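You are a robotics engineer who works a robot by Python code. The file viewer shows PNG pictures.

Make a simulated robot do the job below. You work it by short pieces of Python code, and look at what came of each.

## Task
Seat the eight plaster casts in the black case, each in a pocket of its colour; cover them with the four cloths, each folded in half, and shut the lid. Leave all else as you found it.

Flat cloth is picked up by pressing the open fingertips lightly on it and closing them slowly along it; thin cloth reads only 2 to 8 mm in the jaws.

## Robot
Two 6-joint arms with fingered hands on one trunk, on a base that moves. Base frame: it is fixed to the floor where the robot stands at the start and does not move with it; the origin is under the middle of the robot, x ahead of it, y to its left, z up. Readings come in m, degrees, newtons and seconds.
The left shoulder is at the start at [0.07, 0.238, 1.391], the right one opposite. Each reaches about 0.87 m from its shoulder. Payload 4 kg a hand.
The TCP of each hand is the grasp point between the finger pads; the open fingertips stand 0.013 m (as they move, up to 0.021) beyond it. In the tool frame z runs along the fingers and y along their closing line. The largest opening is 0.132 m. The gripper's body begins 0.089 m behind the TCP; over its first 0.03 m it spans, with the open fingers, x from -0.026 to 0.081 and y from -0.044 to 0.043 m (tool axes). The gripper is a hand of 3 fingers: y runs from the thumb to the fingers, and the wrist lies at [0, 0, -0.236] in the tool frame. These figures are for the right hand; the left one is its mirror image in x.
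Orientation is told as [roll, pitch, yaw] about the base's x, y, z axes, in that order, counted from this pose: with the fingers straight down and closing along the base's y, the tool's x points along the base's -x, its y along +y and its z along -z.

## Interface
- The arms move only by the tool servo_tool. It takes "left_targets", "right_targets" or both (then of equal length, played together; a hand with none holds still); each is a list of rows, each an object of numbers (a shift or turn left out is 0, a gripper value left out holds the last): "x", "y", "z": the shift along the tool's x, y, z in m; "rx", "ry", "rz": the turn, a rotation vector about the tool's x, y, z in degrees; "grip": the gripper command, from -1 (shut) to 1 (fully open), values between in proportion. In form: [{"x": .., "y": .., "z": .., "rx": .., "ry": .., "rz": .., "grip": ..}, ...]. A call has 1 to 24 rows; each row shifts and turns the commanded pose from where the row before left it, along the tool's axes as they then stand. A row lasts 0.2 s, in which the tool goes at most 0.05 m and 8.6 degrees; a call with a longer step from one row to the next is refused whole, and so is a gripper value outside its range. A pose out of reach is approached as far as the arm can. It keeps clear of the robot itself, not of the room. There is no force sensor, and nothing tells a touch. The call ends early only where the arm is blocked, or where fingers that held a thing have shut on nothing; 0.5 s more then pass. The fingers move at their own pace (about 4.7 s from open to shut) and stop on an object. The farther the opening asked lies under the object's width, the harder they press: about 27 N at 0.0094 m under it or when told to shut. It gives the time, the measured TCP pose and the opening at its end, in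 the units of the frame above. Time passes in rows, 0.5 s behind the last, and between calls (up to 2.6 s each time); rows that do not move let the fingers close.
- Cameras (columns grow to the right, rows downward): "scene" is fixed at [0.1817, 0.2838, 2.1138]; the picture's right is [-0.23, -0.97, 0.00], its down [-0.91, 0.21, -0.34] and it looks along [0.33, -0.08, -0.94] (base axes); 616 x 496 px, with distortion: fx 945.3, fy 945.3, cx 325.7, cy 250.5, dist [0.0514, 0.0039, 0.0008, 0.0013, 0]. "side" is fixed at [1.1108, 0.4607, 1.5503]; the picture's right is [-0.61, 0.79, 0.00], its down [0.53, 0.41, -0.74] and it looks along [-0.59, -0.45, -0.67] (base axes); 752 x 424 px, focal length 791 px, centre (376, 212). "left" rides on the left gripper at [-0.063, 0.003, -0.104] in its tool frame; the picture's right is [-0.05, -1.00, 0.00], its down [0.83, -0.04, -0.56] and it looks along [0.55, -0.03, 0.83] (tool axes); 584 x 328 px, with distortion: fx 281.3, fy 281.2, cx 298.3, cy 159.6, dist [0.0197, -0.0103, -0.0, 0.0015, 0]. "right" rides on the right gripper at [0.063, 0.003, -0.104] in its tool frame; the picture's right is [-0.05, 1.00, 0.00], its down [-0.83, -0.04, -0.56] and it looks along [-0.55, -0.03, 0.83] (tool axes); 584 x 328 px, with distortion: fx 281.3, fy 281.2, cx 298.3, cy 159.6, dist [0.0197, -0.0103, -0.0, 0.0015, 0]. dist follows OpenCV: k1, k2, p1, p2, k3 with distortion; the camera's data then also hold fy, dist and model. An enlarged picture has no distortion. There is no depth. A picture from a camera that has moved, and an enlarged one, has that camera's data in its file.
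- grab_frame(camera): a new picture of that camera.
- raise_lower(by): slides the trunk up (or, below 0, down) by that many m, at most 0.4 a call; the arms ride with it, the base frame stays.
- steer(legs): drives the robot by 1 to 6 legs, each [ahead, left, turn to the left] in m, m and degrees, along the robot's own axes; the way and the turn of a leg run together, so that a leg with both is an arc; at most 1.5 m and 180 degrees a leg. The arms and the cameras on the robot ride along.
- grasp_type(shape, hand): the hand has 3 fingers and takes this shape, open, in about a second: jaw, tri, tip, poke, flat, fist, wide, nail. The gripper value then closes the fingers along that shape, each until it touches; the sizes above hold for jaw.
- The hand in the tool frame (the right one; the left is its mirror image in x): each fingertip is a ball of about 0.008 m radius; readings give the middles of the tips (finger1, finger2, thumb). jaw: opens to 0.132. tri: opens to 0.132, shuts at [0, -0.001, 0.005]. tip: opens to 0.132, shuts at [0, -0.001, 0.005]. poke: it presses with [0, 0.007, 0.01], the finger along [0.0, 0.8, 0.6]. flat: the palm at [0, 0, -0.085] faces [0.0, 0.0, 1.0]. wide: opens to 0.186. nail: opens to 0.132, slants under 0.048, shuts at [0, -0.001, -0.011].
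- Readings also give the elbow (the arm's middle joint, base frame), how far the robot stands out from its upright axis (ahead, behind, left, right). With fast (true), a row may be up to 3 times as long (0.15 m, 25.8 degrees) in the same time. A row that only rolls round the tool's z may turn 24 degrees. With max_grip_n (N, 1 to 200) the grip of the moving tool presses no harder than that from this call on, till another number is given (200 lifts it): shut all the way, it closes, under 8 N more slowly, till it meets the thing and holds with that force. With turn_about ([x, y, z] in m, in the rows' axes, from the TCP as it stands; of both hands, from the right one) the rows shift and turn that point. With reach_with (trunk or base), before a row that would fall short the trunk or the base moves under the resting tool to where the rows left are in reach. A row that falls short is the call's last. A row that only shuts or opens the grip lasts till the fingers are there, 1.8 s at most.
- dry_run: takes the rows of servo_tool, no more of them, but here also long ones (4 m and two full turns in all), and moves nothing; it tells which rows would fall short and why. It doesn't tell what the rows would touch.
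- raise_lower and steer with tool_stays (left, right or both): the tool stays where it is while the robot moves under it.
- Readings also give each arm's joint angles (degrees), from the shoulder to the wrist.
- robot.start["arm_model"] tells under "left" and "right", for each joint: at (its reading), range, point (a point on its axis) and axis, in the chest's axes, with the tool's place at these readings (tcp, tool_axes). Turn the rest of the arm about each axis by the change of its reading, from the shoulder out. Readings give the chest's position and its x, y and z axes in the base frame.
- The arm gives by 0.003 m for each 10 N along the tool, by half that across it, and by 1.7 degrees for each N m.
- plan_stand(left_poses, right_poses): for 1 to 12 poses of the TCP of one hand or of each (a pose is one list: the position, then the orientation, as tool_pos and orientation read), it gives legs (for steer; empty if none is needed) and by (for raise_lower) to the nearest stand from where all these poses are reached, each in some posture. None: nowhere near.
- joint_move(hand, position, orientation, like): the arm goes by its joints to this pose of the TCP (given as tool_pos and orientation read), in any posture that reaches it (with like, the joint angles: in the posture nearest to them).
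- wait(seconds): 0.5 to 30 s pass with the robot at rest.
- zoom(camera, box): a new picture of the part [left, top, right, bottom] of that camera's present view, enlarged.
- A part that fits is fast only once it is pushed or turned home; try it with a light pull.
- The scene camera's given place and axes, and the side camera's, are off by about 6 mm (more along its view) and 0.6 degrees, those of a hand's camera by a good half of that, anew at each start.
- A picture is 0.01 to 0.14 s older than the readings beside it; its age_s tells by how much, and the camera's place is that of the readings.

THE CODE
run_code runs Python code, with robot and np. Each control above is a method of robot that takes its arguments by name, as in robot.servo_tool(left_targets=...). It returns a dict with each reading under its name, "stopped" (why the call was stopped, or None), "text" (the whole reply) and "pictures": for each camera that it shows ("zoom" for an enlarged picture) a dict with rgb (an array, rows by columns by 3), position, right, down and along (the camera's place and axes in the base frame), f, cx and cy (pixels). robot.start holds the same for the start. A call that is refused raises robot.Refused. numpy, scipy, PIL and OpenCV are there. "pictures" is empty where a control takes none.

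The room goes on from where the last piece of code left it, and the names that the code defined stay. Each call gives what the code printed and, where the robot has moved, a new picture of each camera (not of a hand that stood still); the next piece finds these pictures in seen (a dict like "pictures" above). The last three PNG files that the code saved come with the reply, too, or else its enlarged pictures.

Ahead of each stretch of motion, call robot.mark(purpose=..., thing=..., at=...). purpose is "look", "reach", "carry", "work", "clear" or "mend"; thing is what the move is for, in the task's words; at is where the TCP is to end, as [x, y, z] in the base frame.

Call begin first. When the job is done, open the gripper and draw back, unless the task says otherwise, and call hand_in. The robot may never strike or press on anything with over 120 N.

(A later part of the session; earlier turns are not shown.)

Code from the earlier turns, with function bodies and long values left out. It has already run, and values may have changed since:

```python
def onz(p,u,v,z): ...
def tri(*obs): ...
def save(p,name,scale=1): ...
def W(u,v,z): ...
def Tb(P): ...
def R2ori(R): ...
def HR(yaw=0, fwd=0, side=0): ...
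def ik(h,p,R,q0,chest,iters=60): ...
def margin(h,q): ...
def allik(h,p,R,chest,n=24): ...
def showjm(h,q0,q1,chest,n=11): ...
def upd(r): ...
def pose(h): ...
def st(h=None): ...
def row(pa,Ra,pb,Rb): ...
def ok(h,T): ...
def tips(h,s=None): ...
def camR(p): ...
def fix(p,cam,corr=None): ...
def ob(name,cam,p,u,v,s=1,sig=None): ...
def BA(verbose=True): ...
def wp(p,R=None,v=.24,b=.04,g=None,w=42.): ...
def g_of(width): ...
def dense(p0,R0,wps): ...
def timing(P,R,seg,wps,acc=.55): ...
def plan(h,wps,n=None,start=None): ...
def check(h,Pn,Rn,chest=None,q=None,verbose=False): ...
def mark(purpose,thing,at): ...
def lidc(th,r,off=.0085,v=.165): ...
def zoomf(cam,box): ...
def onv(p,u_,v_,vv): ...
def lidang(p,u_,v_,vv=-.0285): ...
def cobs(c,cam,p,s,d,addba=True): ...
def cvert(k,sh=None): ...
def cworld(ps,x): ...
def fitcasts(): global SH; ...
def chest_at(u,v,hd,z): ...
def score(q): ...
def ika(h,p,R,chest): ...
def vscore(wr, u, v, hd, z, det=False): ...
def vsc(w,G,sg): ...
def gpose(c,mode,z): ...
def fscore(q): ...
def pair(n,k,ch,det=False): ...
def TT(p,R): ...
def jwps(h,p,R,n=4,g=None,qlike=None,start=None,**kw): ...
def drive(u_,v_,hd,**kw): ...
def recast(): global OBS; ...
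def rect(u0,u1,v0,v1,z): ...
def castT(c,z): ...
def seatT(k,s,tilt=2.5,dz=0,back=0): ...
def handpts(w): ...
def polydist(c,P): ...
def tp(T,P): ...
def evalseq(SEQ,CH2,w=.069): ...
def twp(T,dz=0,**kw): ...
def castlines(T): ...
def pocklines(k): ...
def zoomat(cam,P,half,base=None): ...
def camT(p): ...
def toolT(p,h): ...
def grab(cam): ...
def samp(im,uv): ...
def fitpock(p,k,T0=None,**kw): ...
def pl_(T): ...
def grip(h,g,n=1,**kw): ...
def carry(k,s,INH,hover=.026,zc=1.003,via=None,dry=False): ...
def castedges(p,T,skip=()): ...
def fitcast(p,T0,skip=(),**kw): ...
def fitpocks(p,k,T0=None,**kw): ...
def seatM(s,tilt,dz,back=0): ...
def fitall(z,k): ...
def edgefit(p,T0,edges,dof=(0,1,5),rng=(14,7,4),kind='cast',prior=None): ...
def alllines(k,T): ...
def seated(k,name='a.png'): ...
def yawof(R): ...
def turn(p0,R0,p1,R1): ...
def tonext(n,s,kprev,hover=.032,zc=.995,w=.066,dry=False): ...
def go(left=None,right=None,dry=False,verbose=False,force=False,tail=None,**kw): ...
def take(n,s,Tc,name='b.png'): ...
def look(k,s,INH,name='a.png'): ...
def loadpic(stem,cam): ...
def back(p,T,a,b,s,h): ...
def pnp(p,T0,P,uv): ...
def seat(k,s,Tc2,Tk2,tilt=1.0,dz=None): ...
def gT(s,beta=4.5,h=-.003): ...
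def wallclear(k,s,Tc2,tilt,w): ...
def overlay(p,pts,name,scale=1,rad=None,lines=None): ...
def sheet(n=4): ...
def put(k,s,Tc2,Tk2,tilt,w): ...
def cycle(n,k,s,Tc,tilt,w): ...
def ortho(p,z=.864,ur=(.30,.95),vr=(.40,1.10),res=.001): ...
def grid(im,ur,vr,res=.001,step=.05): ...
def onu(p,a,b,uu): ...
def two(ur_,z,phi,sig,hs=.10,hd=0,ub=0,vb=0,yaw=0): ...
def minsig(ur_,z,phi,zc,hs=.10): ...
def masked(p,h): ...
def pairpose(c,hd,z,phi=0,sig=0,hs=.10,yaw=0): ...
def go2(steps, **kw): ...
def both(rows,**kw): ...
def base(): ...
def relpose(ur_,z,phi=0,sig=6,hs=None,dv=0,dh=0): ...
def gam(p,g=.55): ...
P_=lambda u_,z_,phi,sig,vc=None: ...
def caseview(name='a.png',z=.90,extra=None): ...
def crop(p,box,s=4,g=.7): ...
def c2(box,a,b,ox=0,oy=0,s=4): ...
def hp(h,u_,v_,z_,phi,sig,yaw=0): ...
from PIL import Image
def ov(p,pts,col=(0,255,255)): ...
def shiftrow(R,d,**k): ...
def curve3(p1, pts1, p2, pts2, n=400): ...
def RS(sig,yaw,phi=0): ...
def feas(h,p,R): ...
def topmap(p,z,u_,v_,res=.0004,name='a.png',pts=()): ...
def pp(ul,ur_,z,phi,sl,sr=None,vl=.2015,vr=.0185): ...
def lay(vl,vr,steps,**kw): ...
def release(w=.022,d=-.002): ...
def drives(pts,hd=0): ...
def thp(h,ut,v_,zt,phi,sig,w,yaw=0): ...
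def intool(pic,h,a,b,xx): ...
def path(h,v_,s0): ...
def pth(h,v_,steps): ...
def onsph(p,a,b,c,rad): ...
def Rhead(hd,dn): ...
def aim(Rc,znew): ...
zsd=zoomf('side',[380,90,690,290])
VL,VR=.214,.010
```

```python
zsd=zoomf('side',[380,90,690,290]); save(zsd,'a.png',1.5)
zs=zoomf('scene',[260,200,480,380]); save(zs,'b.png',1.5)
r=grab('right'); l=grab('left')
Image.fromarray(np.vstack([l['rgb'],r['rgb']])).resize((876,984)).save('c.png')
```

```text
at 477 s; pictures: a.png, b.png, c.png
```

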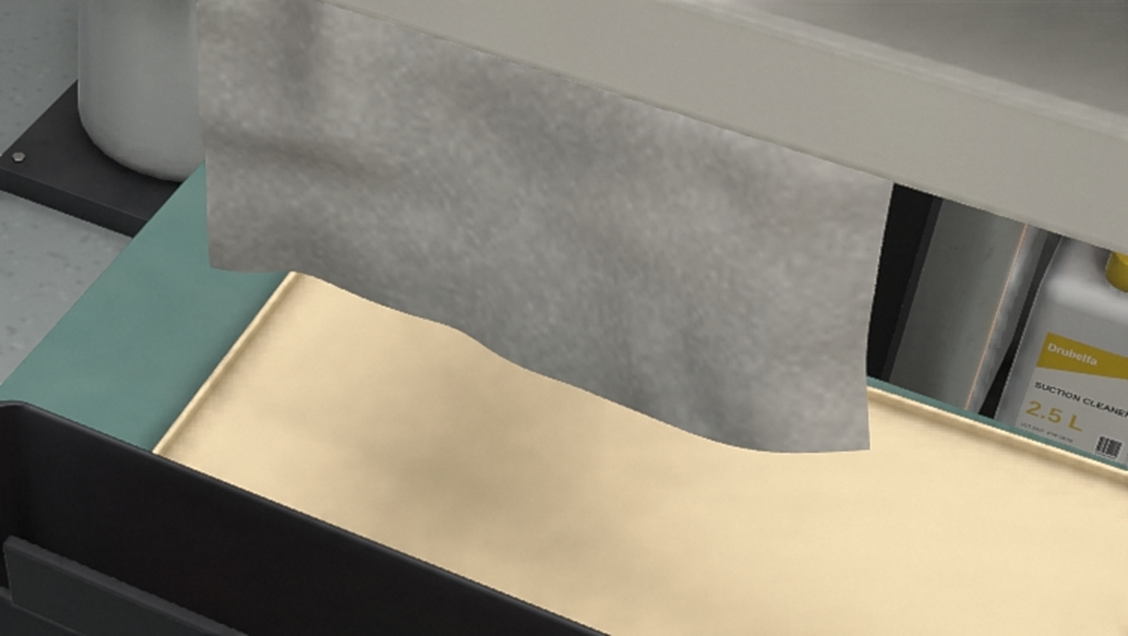

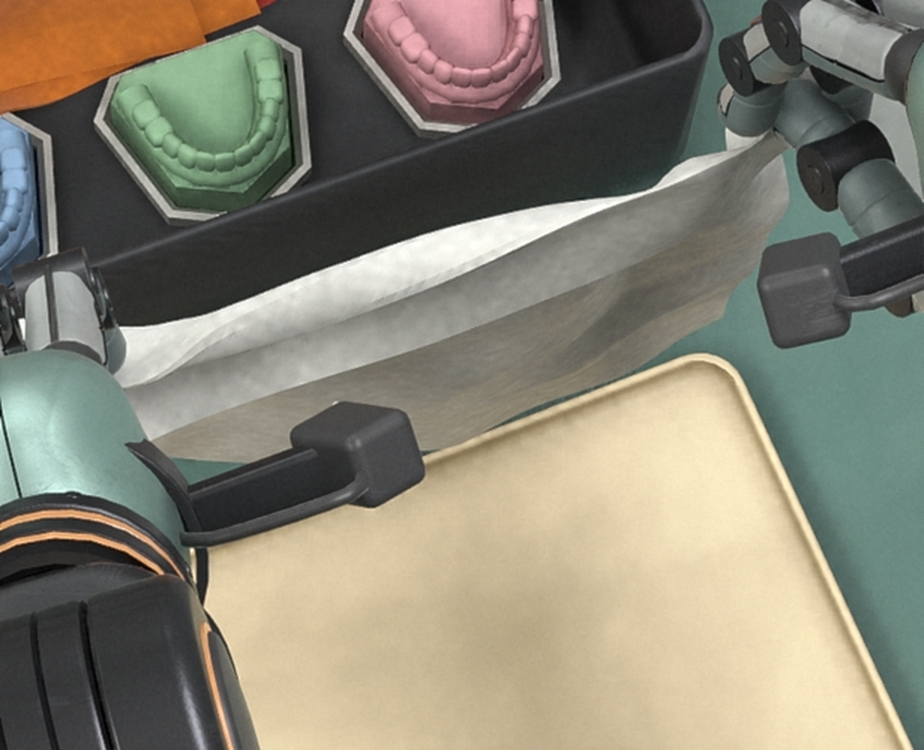

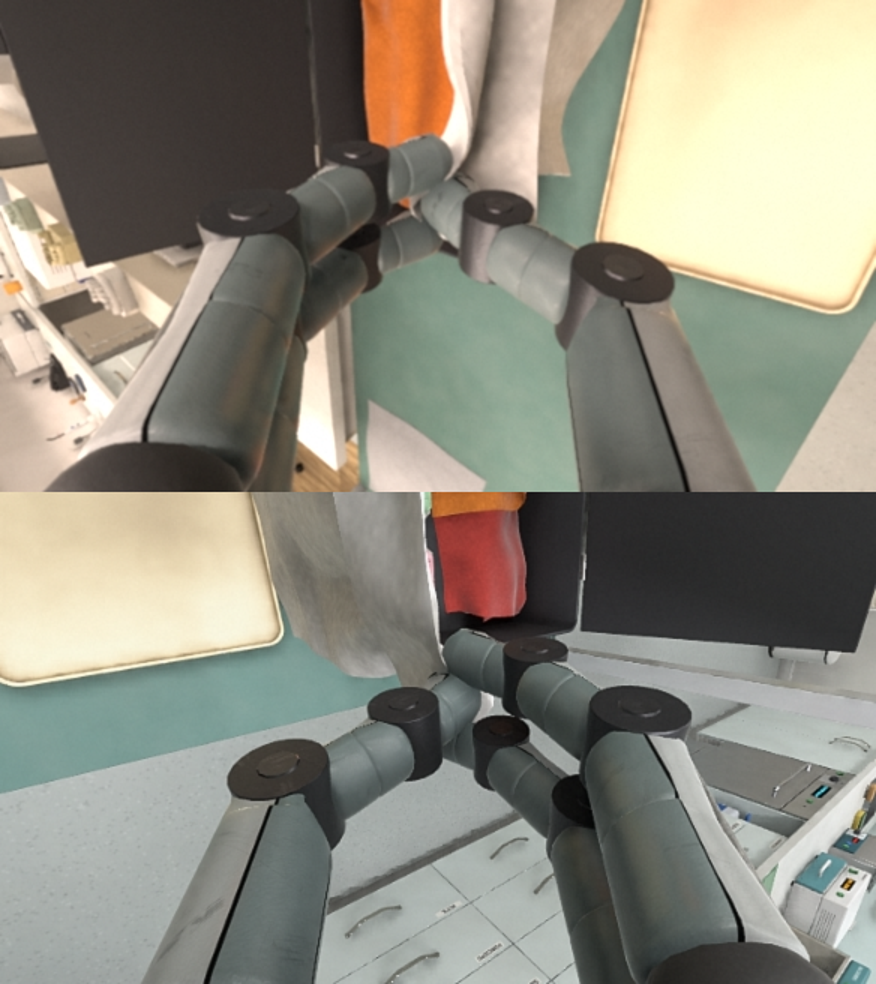

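```python
f=lambda o:(np.round(Tb(o[0]),3),o[1])
print('BL',f(tri((zsd,869/1.5,449/1.5),(l,569/1.5,176/1.5))))
print('BR',f(tri((zsd,209/1.5,267/1.5),(zs,722/1.5,318/1.5),(r,293/1.5,141/1.5))))
for zz in (.965,.975): print([np.round(Tb(onz(zsd,a/1.5,b/1.5,zz)),3).tolist() for a,b in [(209,267),(300,275),(450,327),(600,395),(750,450),(869,449)]])
zr=zoomf('right',[220,50,380,180]); save(zr,'a.png',1.5)
zs2=zoomf('scene',[410,205,470,265]); save(zs2,'b.png',1.5)
```

```text
BL (array([0.536, 0.245, 1.   ]), [0.0012, 0.0012])
BR (array([0.527, 0.008, 0.97 ]), [0.0001, 0.002, 0.0019])
[[0.521, 0.005, 0.965], [0.508, 0.036, 0.965], [0.508, 0.095, 0.965], [0.515, 0.154, 0.965], [0.515, 0.207, 0.965], [0.495, 0.242, 0.965]]
[[0.532, 0.01, 0.975], [0.52, 0.041, 0.975], [0.519, 0.098, 0.975], [0.526, 0.156, 0.975], [0.526, 0.209, 0.975], [0.506, 0.243, 0.975]]
at 477 s; pictures: a.png, b.png
```

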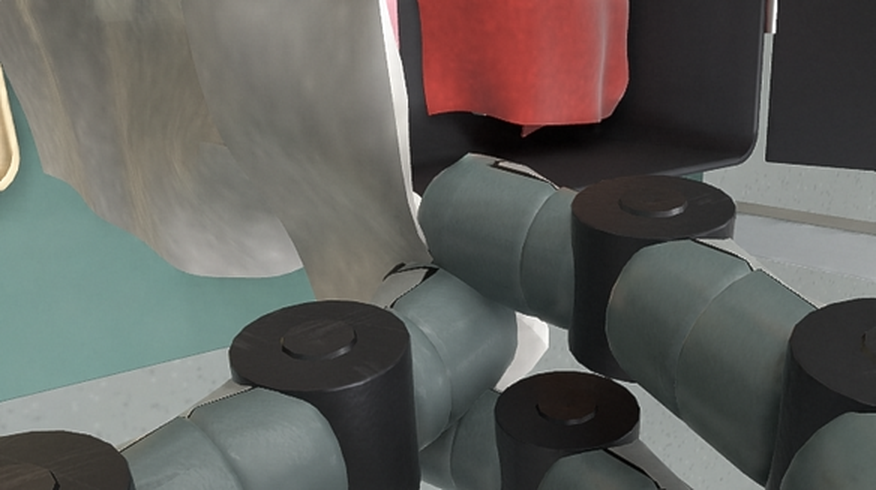

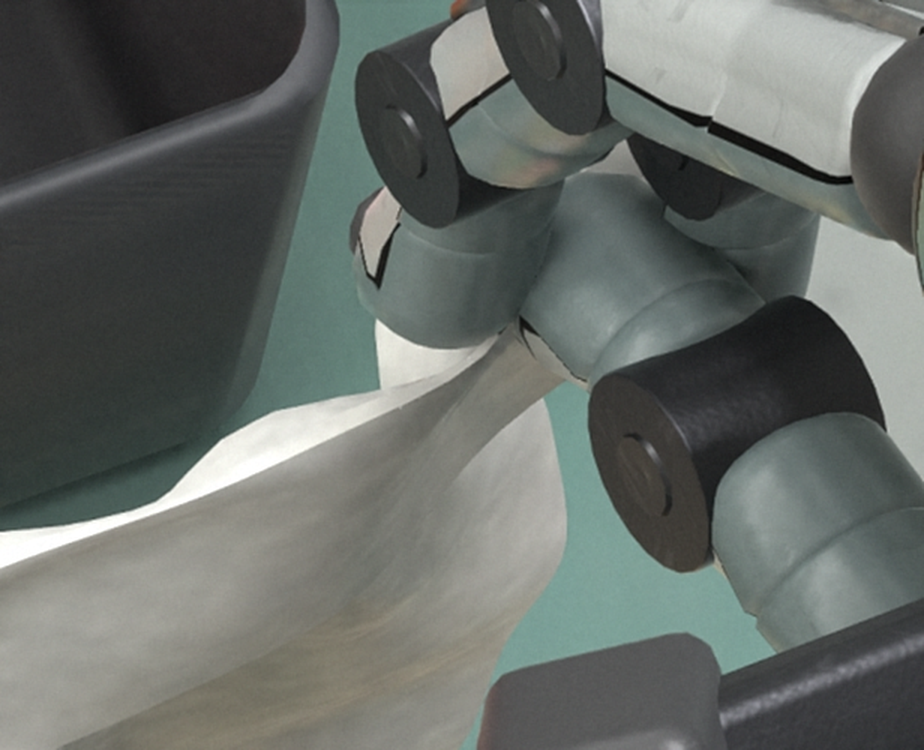

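```python
b=base(); print(b)
mark('mend','white cloth',W(.635,.205,1.168))
drive(-.1638+.12,.1029-.009,0.3)
st()
```

```text
(np.float64(-0.16369051528158074), np.float64(0.10292747547108394), 0.2999999999999998)
leg [0.1198, -0.0097, 0.0] now [-0.0442  0.1009] 0.5 t 479.2
left T [0.6349 0.2056 1.1682] ori [36.3, -7.0, -87.8] w 0.0 q [46.1, -17.3, 0.0, 93.2, -8.4, -102.9, 0.8]
right T [0.635  0.0015 1.1679] ori [36.4, 9.5, -76.1] w 0.0 q [45.8, -15.8, 0.0, 93.8, -4.3, -103.2, 2.1]
t 479.2 base [-0.0565, 0.0946, 7.7] chest [-0.053, 0.0924, 1.3303]
at 479 s; pictures: scene, right, left, side
```

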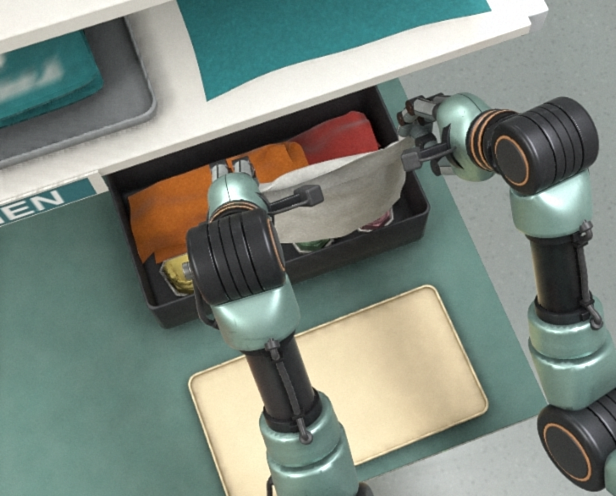

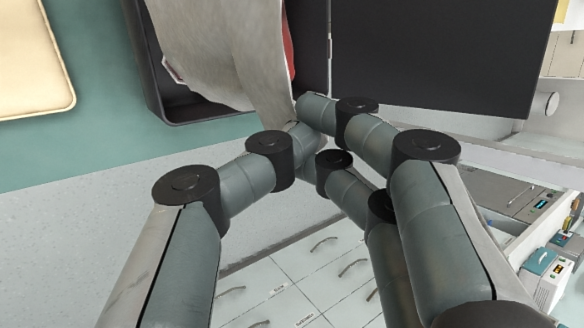

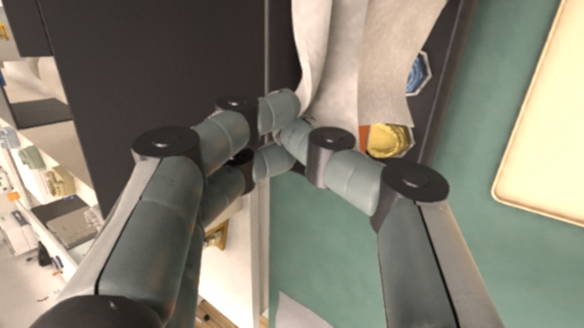

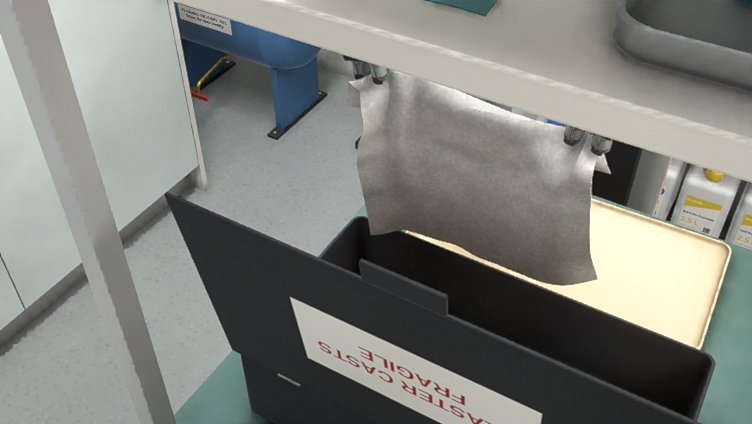

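```python
zsd=zoomf('side',[340,130,660,350]); save(zsd,'a.png',1.5)
zs=zoomf('scene',[220,130,460,320]); save(zs,'b.png',1.5)
r=grab('right'); l=grab('left')
Image.fromarray(np.vstack([l['rgb'],r['rgb']])).resize((876,984)).save('c.png')
```

```text
at 482 s; pictures: a.png, b.png, c.png
```

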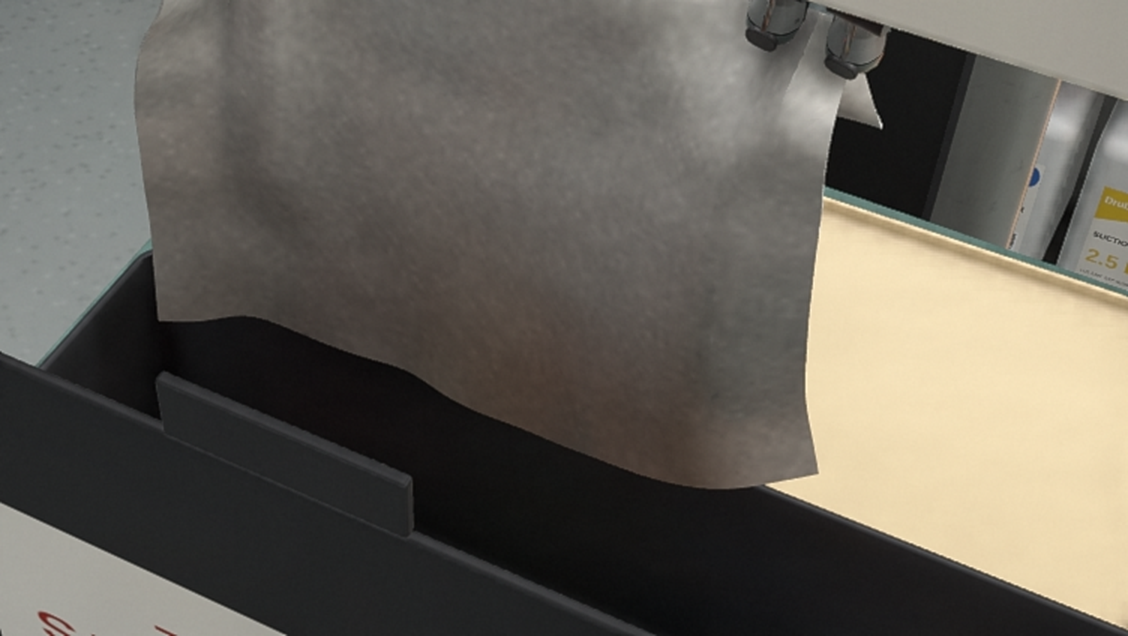

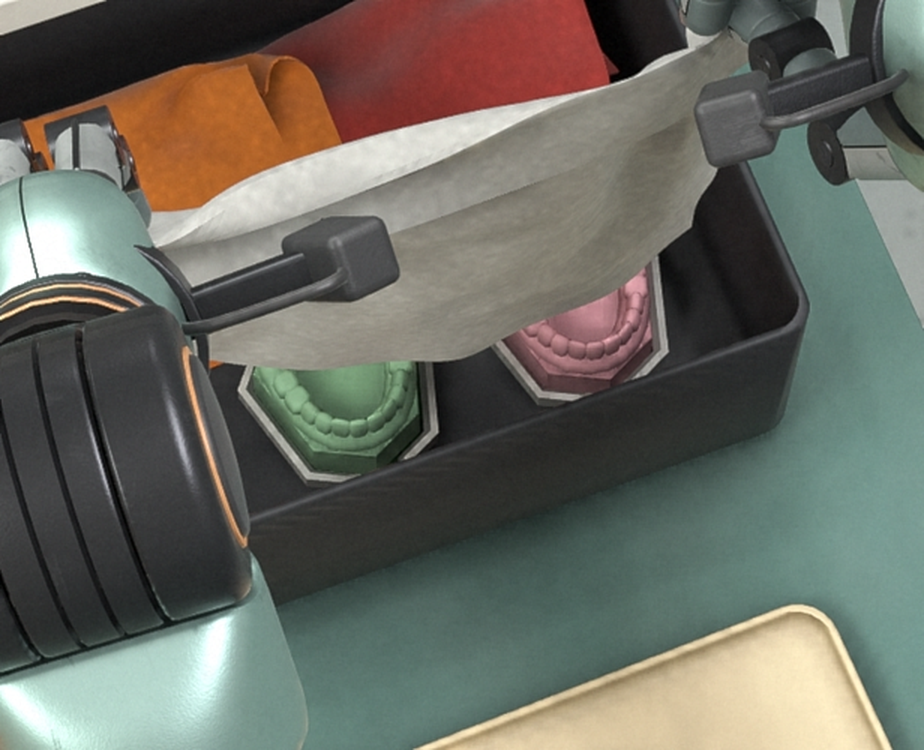

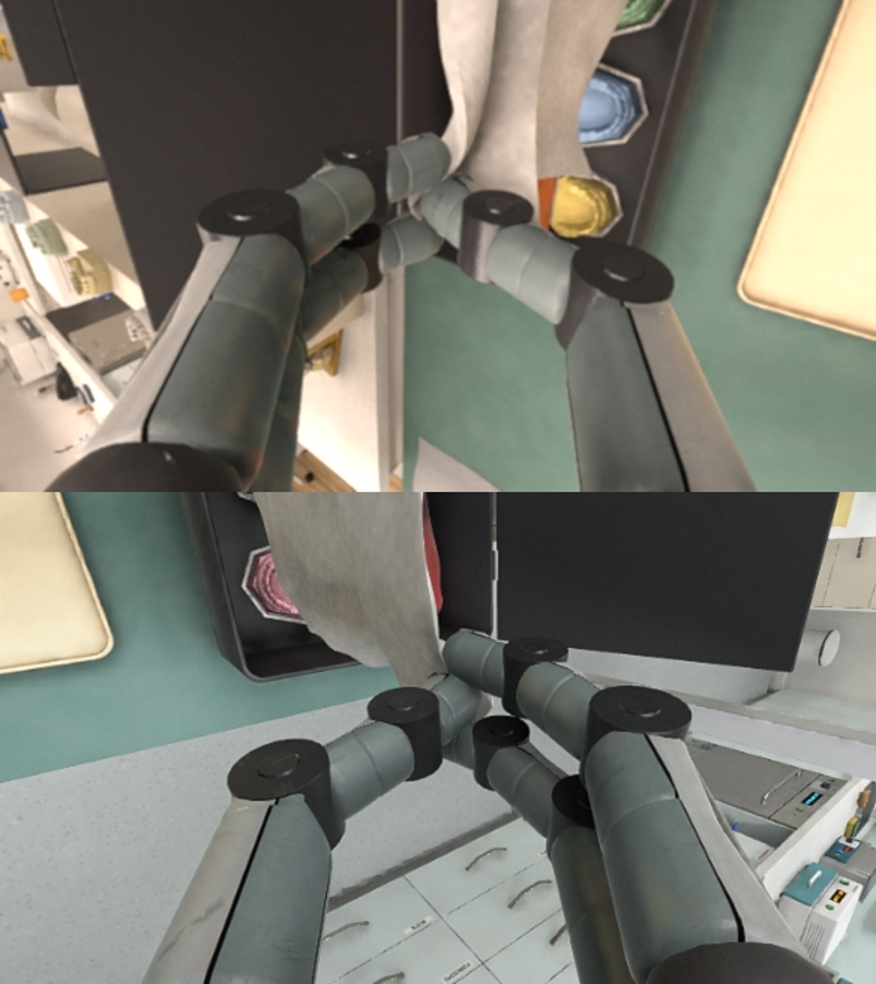

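```python
print('BL',f(tri((zsd,818/1.5,473/1.5),(l,590/1.5,176/1.5))))
print('BR',f(tri((zsd,160/1.5,320/1.5),(zs,692/1.5,225/1.5),(r,310/1.5,136/1.5))))
A=np.array([(160,320),(200,321),(245,316),(300,334),(400,367),(470,408),(600,462),(680,485),(730,489),(818,473)])/1.5
B=np.array([(692,225),(650,265),(580,308),(500,340),(460,359),(390,360),(320,370),(260,367),(212,358)])/1.5
try:
    C=curve3(zs,B,zsd,A); print(C)
except Exception as e: print(e)
for zz in (.97,.98,.99): print([np.round(Tb(onz(l,a/1.5,b/1.5,zz)),3).tolist() for a,b in [(590,176),(578,130),(595,70),(620,5)]])
```

```text
BL (array([0.641, 0.235, 1.002]), [0.0024, 0.0024])
BR (array([0.657, 0.001, 0.971]), [0.001, 0.0017, 0.0013])
[[0.6581 0.0012 0.9718 0.0011]
 [0.6495 0.0192 0.9728 0.0001]
 [0.6424 0.0477 0.9751 0.    ]
 [0.6409 0.0773 0.9761 0.    ]
 [0.6396 0.0921 0.9752 0.0001]
 [0.6465 0.1147 0.9783 0.0001]
 [0.6504 0.1382 0.9812 0.0001]
 [0.6562 0.1571 0.9874 0.0001]
 [0.6622 0.1715 0.994  0.0001]]
[[0.65, 0.241, 0.97], [0.665, 0.212, 0.97], [0.661, 0.173, 0.97], [0.653, 0.137, 0.97]]
[[0.648, 0.239, 0.98], [0.661, 0.21, 0.98], [0.658, 0.173, 0.98], [0.65, 0.138, 0.98]]
[[0.645, 0.236, 0.99], [0.658, 0.208, 0.99], [0.654, 0.172, 0.99], [0.647, 0.138, 0.99]]
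at 482 s; pictures: none, as the robot has not moved
```

```python
VL,VR=.2035,.0
def two(steps,**kw):
    L=[wp(*hp('left',ul,vl,zl,ph,sl),v=sp,b=bl) for (ul,vl,zl,ur,vr,zr,ph,sl,sr,sp,bl) in steps]
    Rr=[wp(*hp('right',ur,vr,zr,ph,sr),v=sp,b=bl) for (ul,vl,zl,ur,vr,zr,ph,sl,sr,sp,bl) in steps]
    return go(left=L,right=Rr,**kw)
mark('mend','white cloth',W(.66,VL,1.035))
two([(.628,.203,1.118,.630,.001,1.135,34,11,13,.06,.015),(.616,.201,1.088,.620,.000,1.110,32,13,14,.05,.008),(.617,.201,1.066,.621,.000,1.089,31,13,14,.04,.005),(.655,.201,1.038,.658,.000,1.061,30,10,11,.05,.01)])
st()
zs=zoomf('scene',[220,130,460,320]); save(zs,'b.png',1.5)
r=grab('right'); l=grab('left')
Image.fromarray(np.vstack([l['rgb'],r['rgb']])).resize((876,984)).save('c.png')
```

```text
left 16 rows; ik err 0.0000 margin 7 q2min -16 q4min 78 |q6|min 88 step 3 shelf 0.103 end [ 40. -13.   0.  78.  -3. -88.   2.]
right 16 rows; ik err 0.0000 margin 7 q2min -16 q4min 79 |q6|min 91 step 2 shelf 0.100 end [ 43. -13.   0.  79.  -2. -91.   3.]
left at [0.6552 0.201  1.0375] err mm [ 0.2 -0.  -0.5] w 0.0 t 485.9
right at [ 0.6585 -0.0003  1.0611] err mm [ 0.5 -0.3  0.1] w 0.0 t 485.9
left T [0.6552 0.201  1.0375] ori [30.4, -8.7, -88.0] w 0.0 q [40.0, -13.8, 0.0, 79.2, -3.3, -89.0, 2.0]
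right T [ 0.6585 -0.0003  1.0611] ori [30.6, 9.5, -77.1] w 0.0 q [42.1, -12.8, 0.0, 80.4, -1.7, -91.9, 2.8]
t 485.9 base [-0.0565, 0.0946, 7.7] chest [-0.0531, 0.0925, 1.3303]
at 487 s; pictures: scene, right, left, side, b.png, c.png
```

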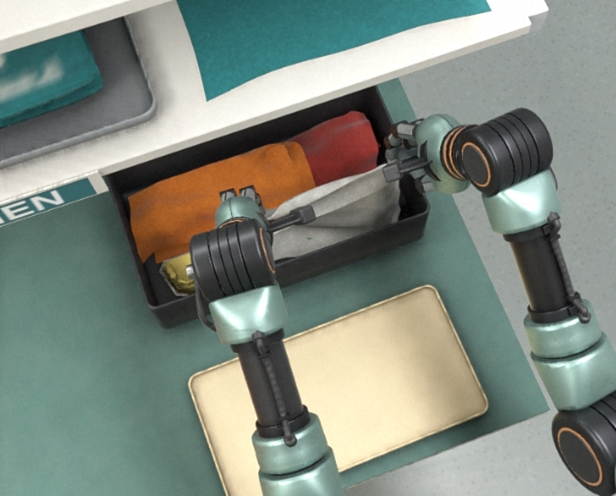

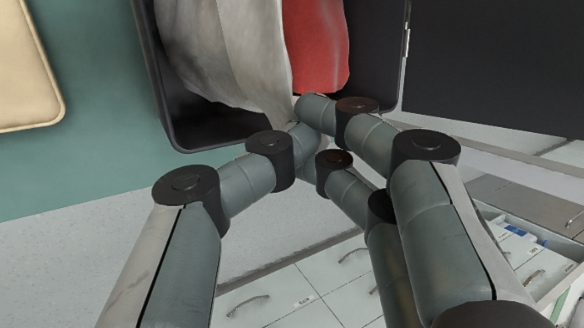

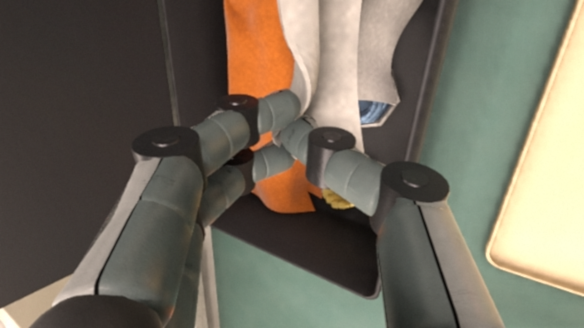

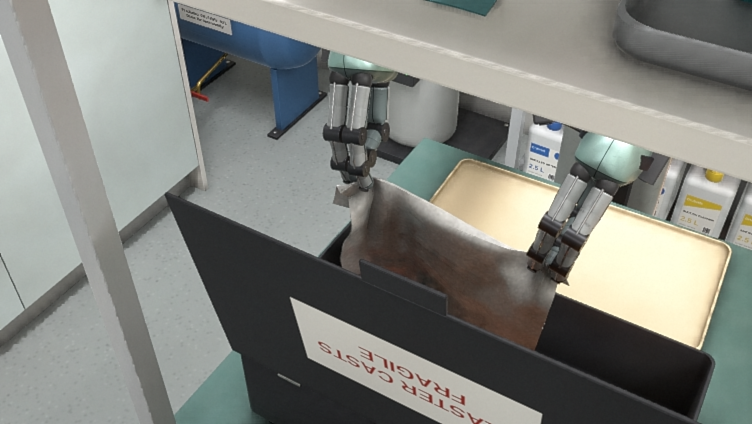

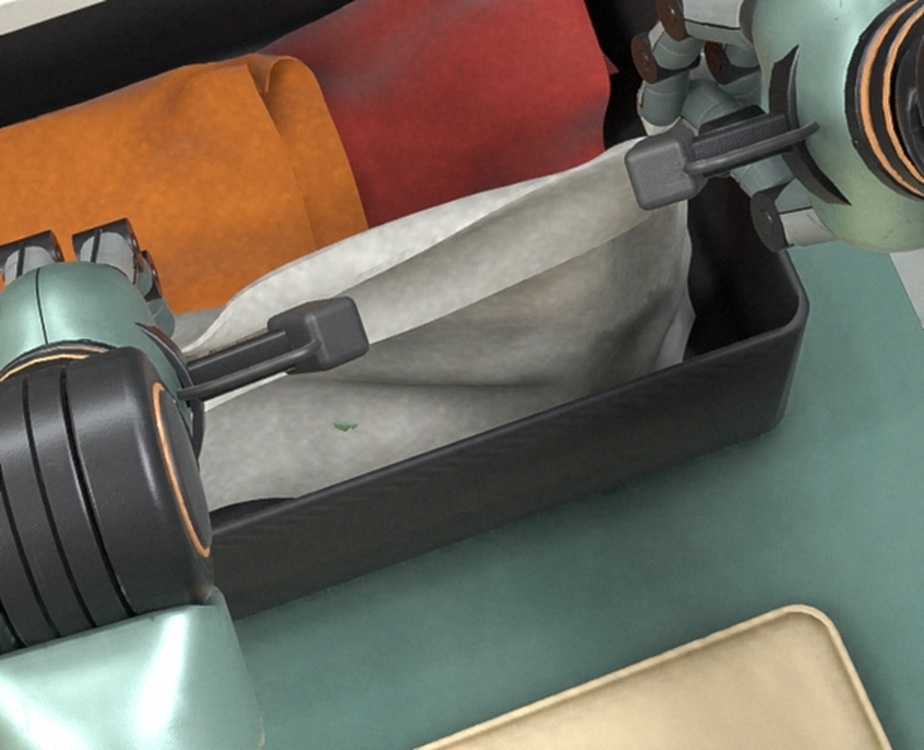

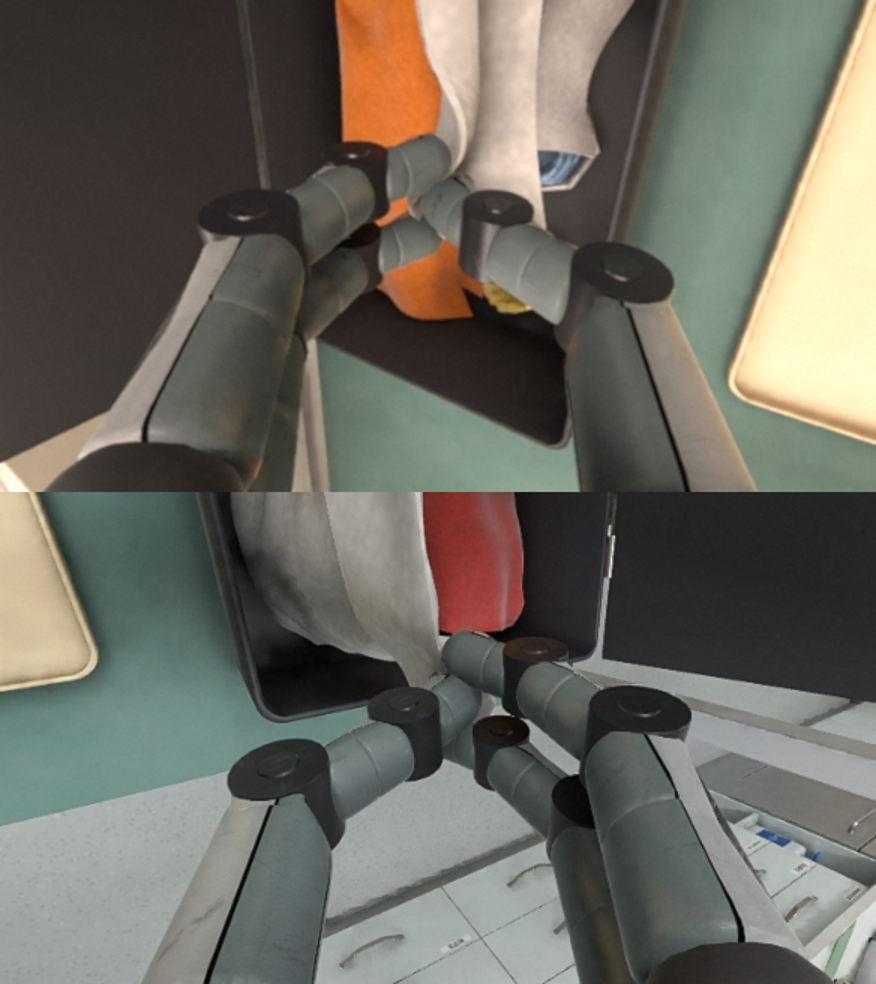

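```python
for zz in (.88,.90): 
    print(zz,[np.round(Tb(onz(l,a/1.5,b/1.5,zz)),3).tolist() for a,b in [(597,150),(588,100),(600,50),(635,3),(540,152)]])
    print(zz,[np.round(Tb(onz(r,a/1.5,(b-492)/1.5,zz)),3).tolist() for a,b in [(233,500),(240,560),(280,625),(320,645)]])
zr=zoomf('right',[130,0,310,130]); g=np.clip(zr['rgb'].astype(float)*1.6,0,255).astype(np.uint8); Image.fromarray(g).resize((1168,656)).save('a.png')
zs2=zoomf('scene',[330,170,420,250]); save(zs2,'b.png',1.5)
```

```text
0.88 [[0.642, 0.206, 0.88], [0.652, 0.179, 0.88], [0.65, 0.153, 0.88], [0.637, 0.131, 0.88], [0.676, 0.212, 0.88]]
0.88 [[0.627, 0.071, 0.88], [0.624, 0.041, 0.88], [0.638, 0.003, 0.88], [0.661, -0.012, 0.88]]
0.9 [[0.638, 0.202, 0.9], [0.648, 0.177, 0.9], [0.646, 0.153, 0.9], [0.634, 0.133, 0.9], [0.67, 0.208, 0.9]]
0.9 [[0.625, 0.069, 0.9], [0.622, 0.041, 0.9], [0.636, 0.006, 0.9], [0.656, -0.009, 0.9]]
at 487 s; pictures: a.png, b.png
```

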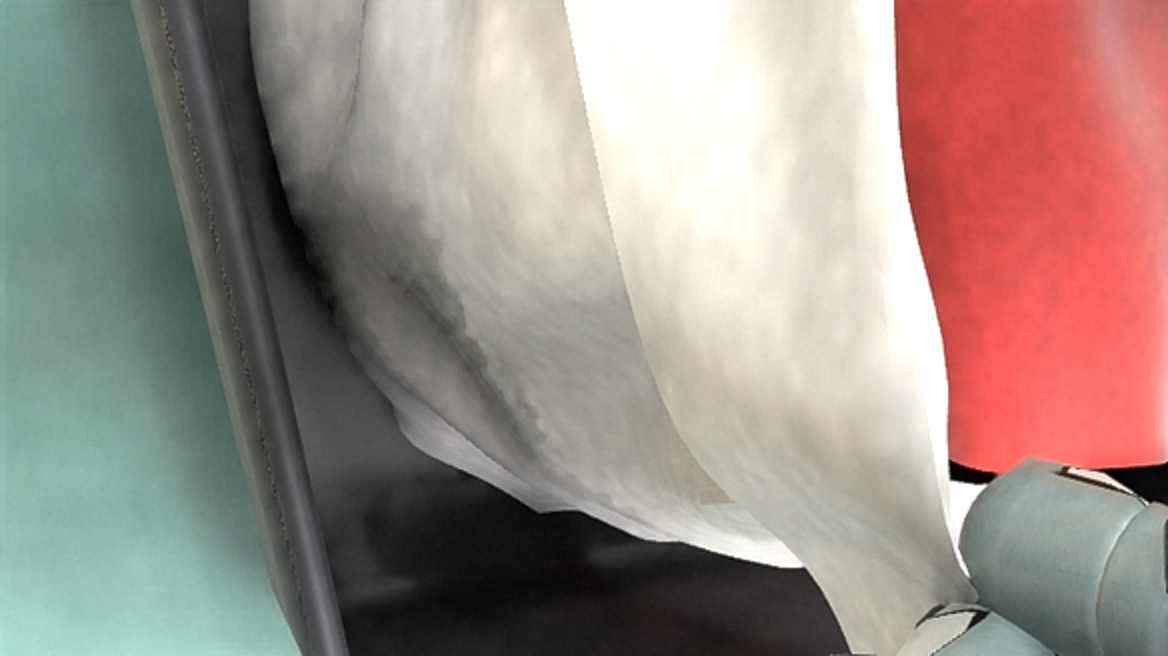

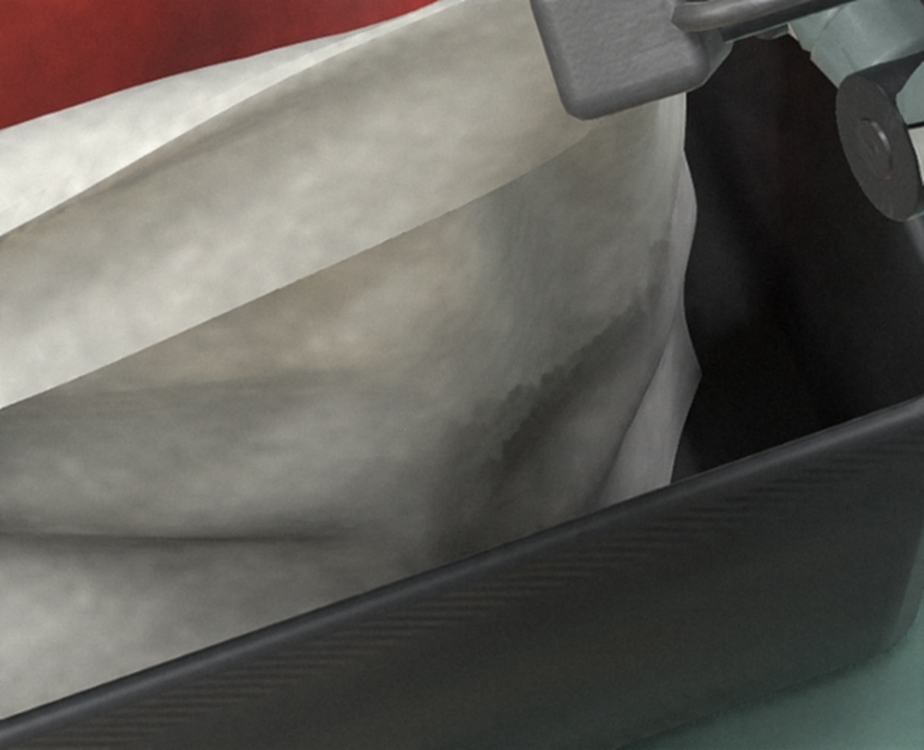

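```python
two([(.632,.207,1.075,.635,.005,1.097,31,12,13,.07,.015),(.622,.224,1.090,.627,.022,1.112,31,12,16,.05,.008)])
st()
```

```text
left 6 rows; ik err 0.0000 margin 10 q2min -13 q4min 81 |q6|min 90 step 3 shelf 0.118 end [  39.  -11.    0.   92.    1. -100.    1.]
right 6 rows; ik err 0.0000 margin 8 q2min -15 q4min 82 |q6|min 93 step 3 shelf 0.102 end [  42.  -15.    0.   90.    1. -100.    3.]
left at [0.6217 0.2239 1.0907] err mm [-0.3 -0.1  0.7] w 0.0 t 488.8
right at [0.6272 0.0218 1.1117] err mm [ 0.2 -0.2 -0.3] w 0.0 t 488.8
left T [0.6217 0.2239 1.0907] ori [31.5, -10.3, -88.7] w 0.0 q [38.7, -11.6, 0.0, 92.7, 0.6, -100.2, 1.6]
right T [0.6272 0.0218 1.1117] ori [31.6, 13.6, -74.9] w 0.0 q [41.7, -15.4, 0.0, 90.2, 0.4, -100.5, 3.6]
t 488.8 base [-0.0565, 0.0946, 7.7] chest [-0.0539, 0.0925, 1.3303]
at 489 s; pictures: scene, right, left, side
```

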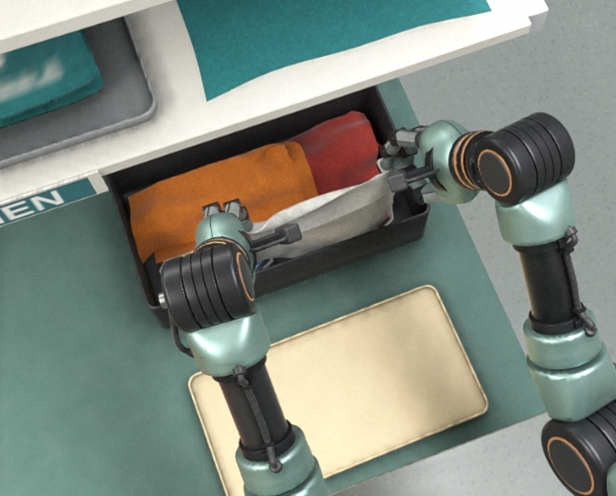

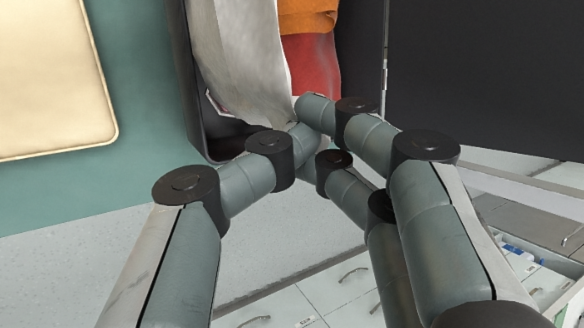

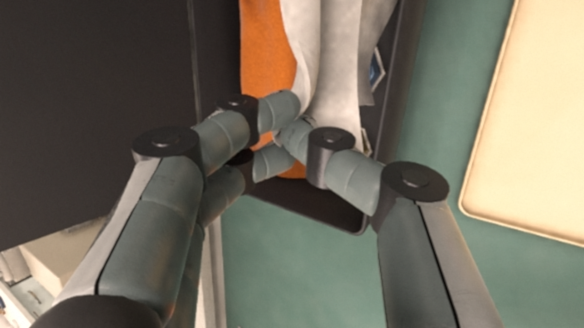

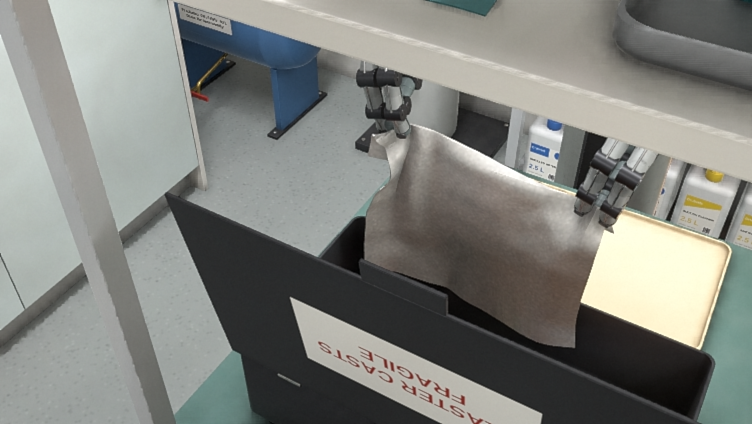

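```python
zs=zoomf('scene',[220,130,460,320]); save(zs,'b.png',1.5)
r=grab('right'); l=grab('left')
Image.fromarray(np.vstack([l['rgb'],r['rgb']])).resize((876,984)).save('c.png')
```

```text
at 489 s; pictures: b.png, c.png
```

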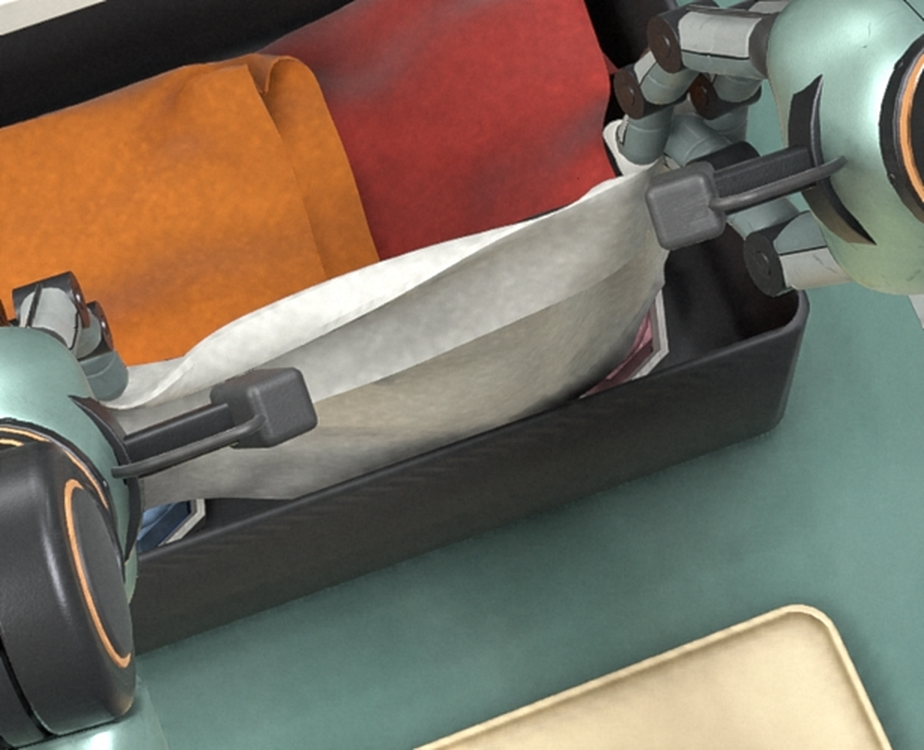

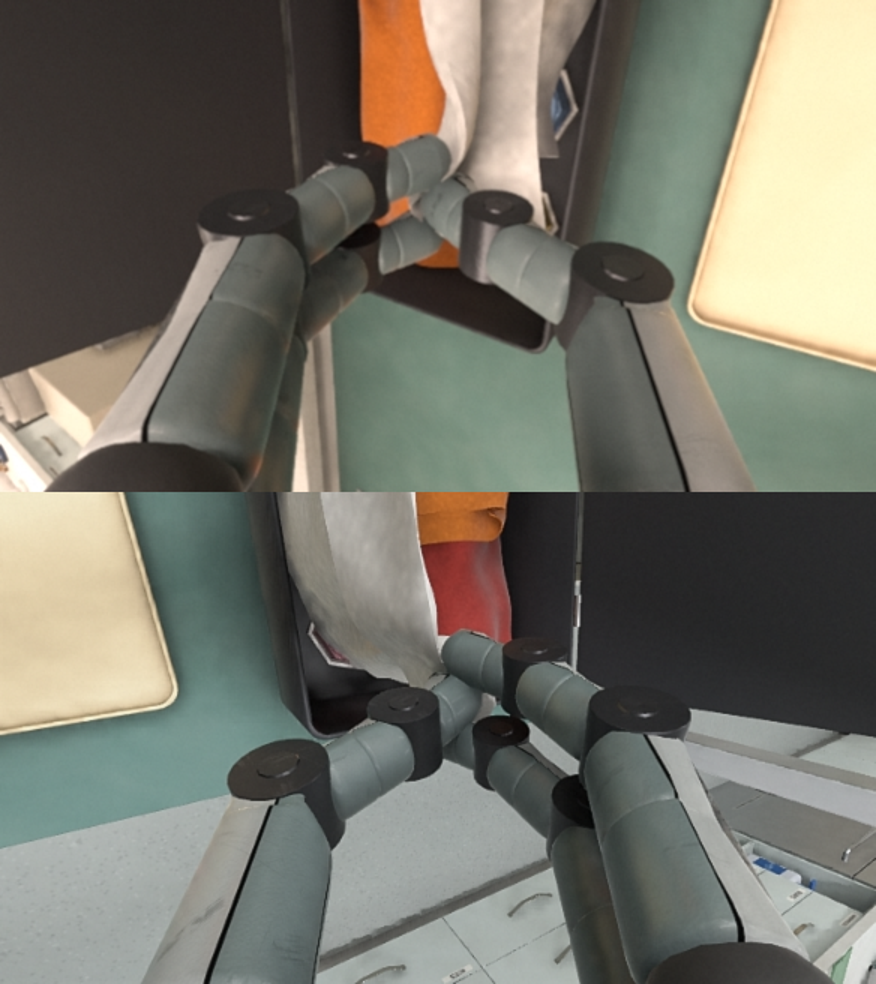

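```python
mark('mend','white cloth',W(.74,.222,.975))
two([(.611,.226,1.082,.608,.024,1.106,30,14,19,.04,.006),(.611,.226,1.066,.608,.024,1.093,29,14,19,.04,.005),(.655,.226,1.040,.655,.024,1.066,29,10,14,.06,.015),(.705,.224,1.004,.708,.022,1.028,29,6,9,.07,.015)])
st()
zs=zoomf('scene',[220,130,460,320]); save(zs,'b.png',1.5)
r=grab('right'); l=grab('left')
Image.fromarray(np.vstack([l['rgb'],r['rgb']])).resize((876,984)).save('c.png')
```

```text
left 14 rows; ik err 0.0000 margin 13 q2min -10 q4min 57 |q6|min 77 step 5 shelf 0.123 end [ 49. -10.   0.  57.  -3. -77.   4.]
right 14 rows; ik err 0.0000 margin 8 q2min -15 q4min 55 |q6|min 78 step 5 shelf 0.105 end [ 52. -13.   0.  55.  -4. -78.   6.]
left at [0.7051 0.224  1.0035] err mm [ 0.1 -0.  -0.5] w 0.0 t 492.5
right at [0.7086 0.0226 1.0288] err mm [0.6 0.6 0.8] w 0.0 t 492.5
left T [0.7051 0.224  1.0035] ori [29.3, -5.1, -86.0] w 0.0 q [48.4, -10.4, 0.0, 59.1, -3.8, -78.1, 3.5]
right T [0.7086 0.0226 1.0288] ori [29.4, 8.0, -78.1] w 0.0 q [51.1, -13.4, 0.0, 57.8, -3.5, -79.3, 5.8]
t 492.5 base [-0.0565, 0.0946, 7.7] chest [-0.0528, 0.0929, 1.3303]
at 493 s; pictures: scene, right, left, side, b.png, c.png
```

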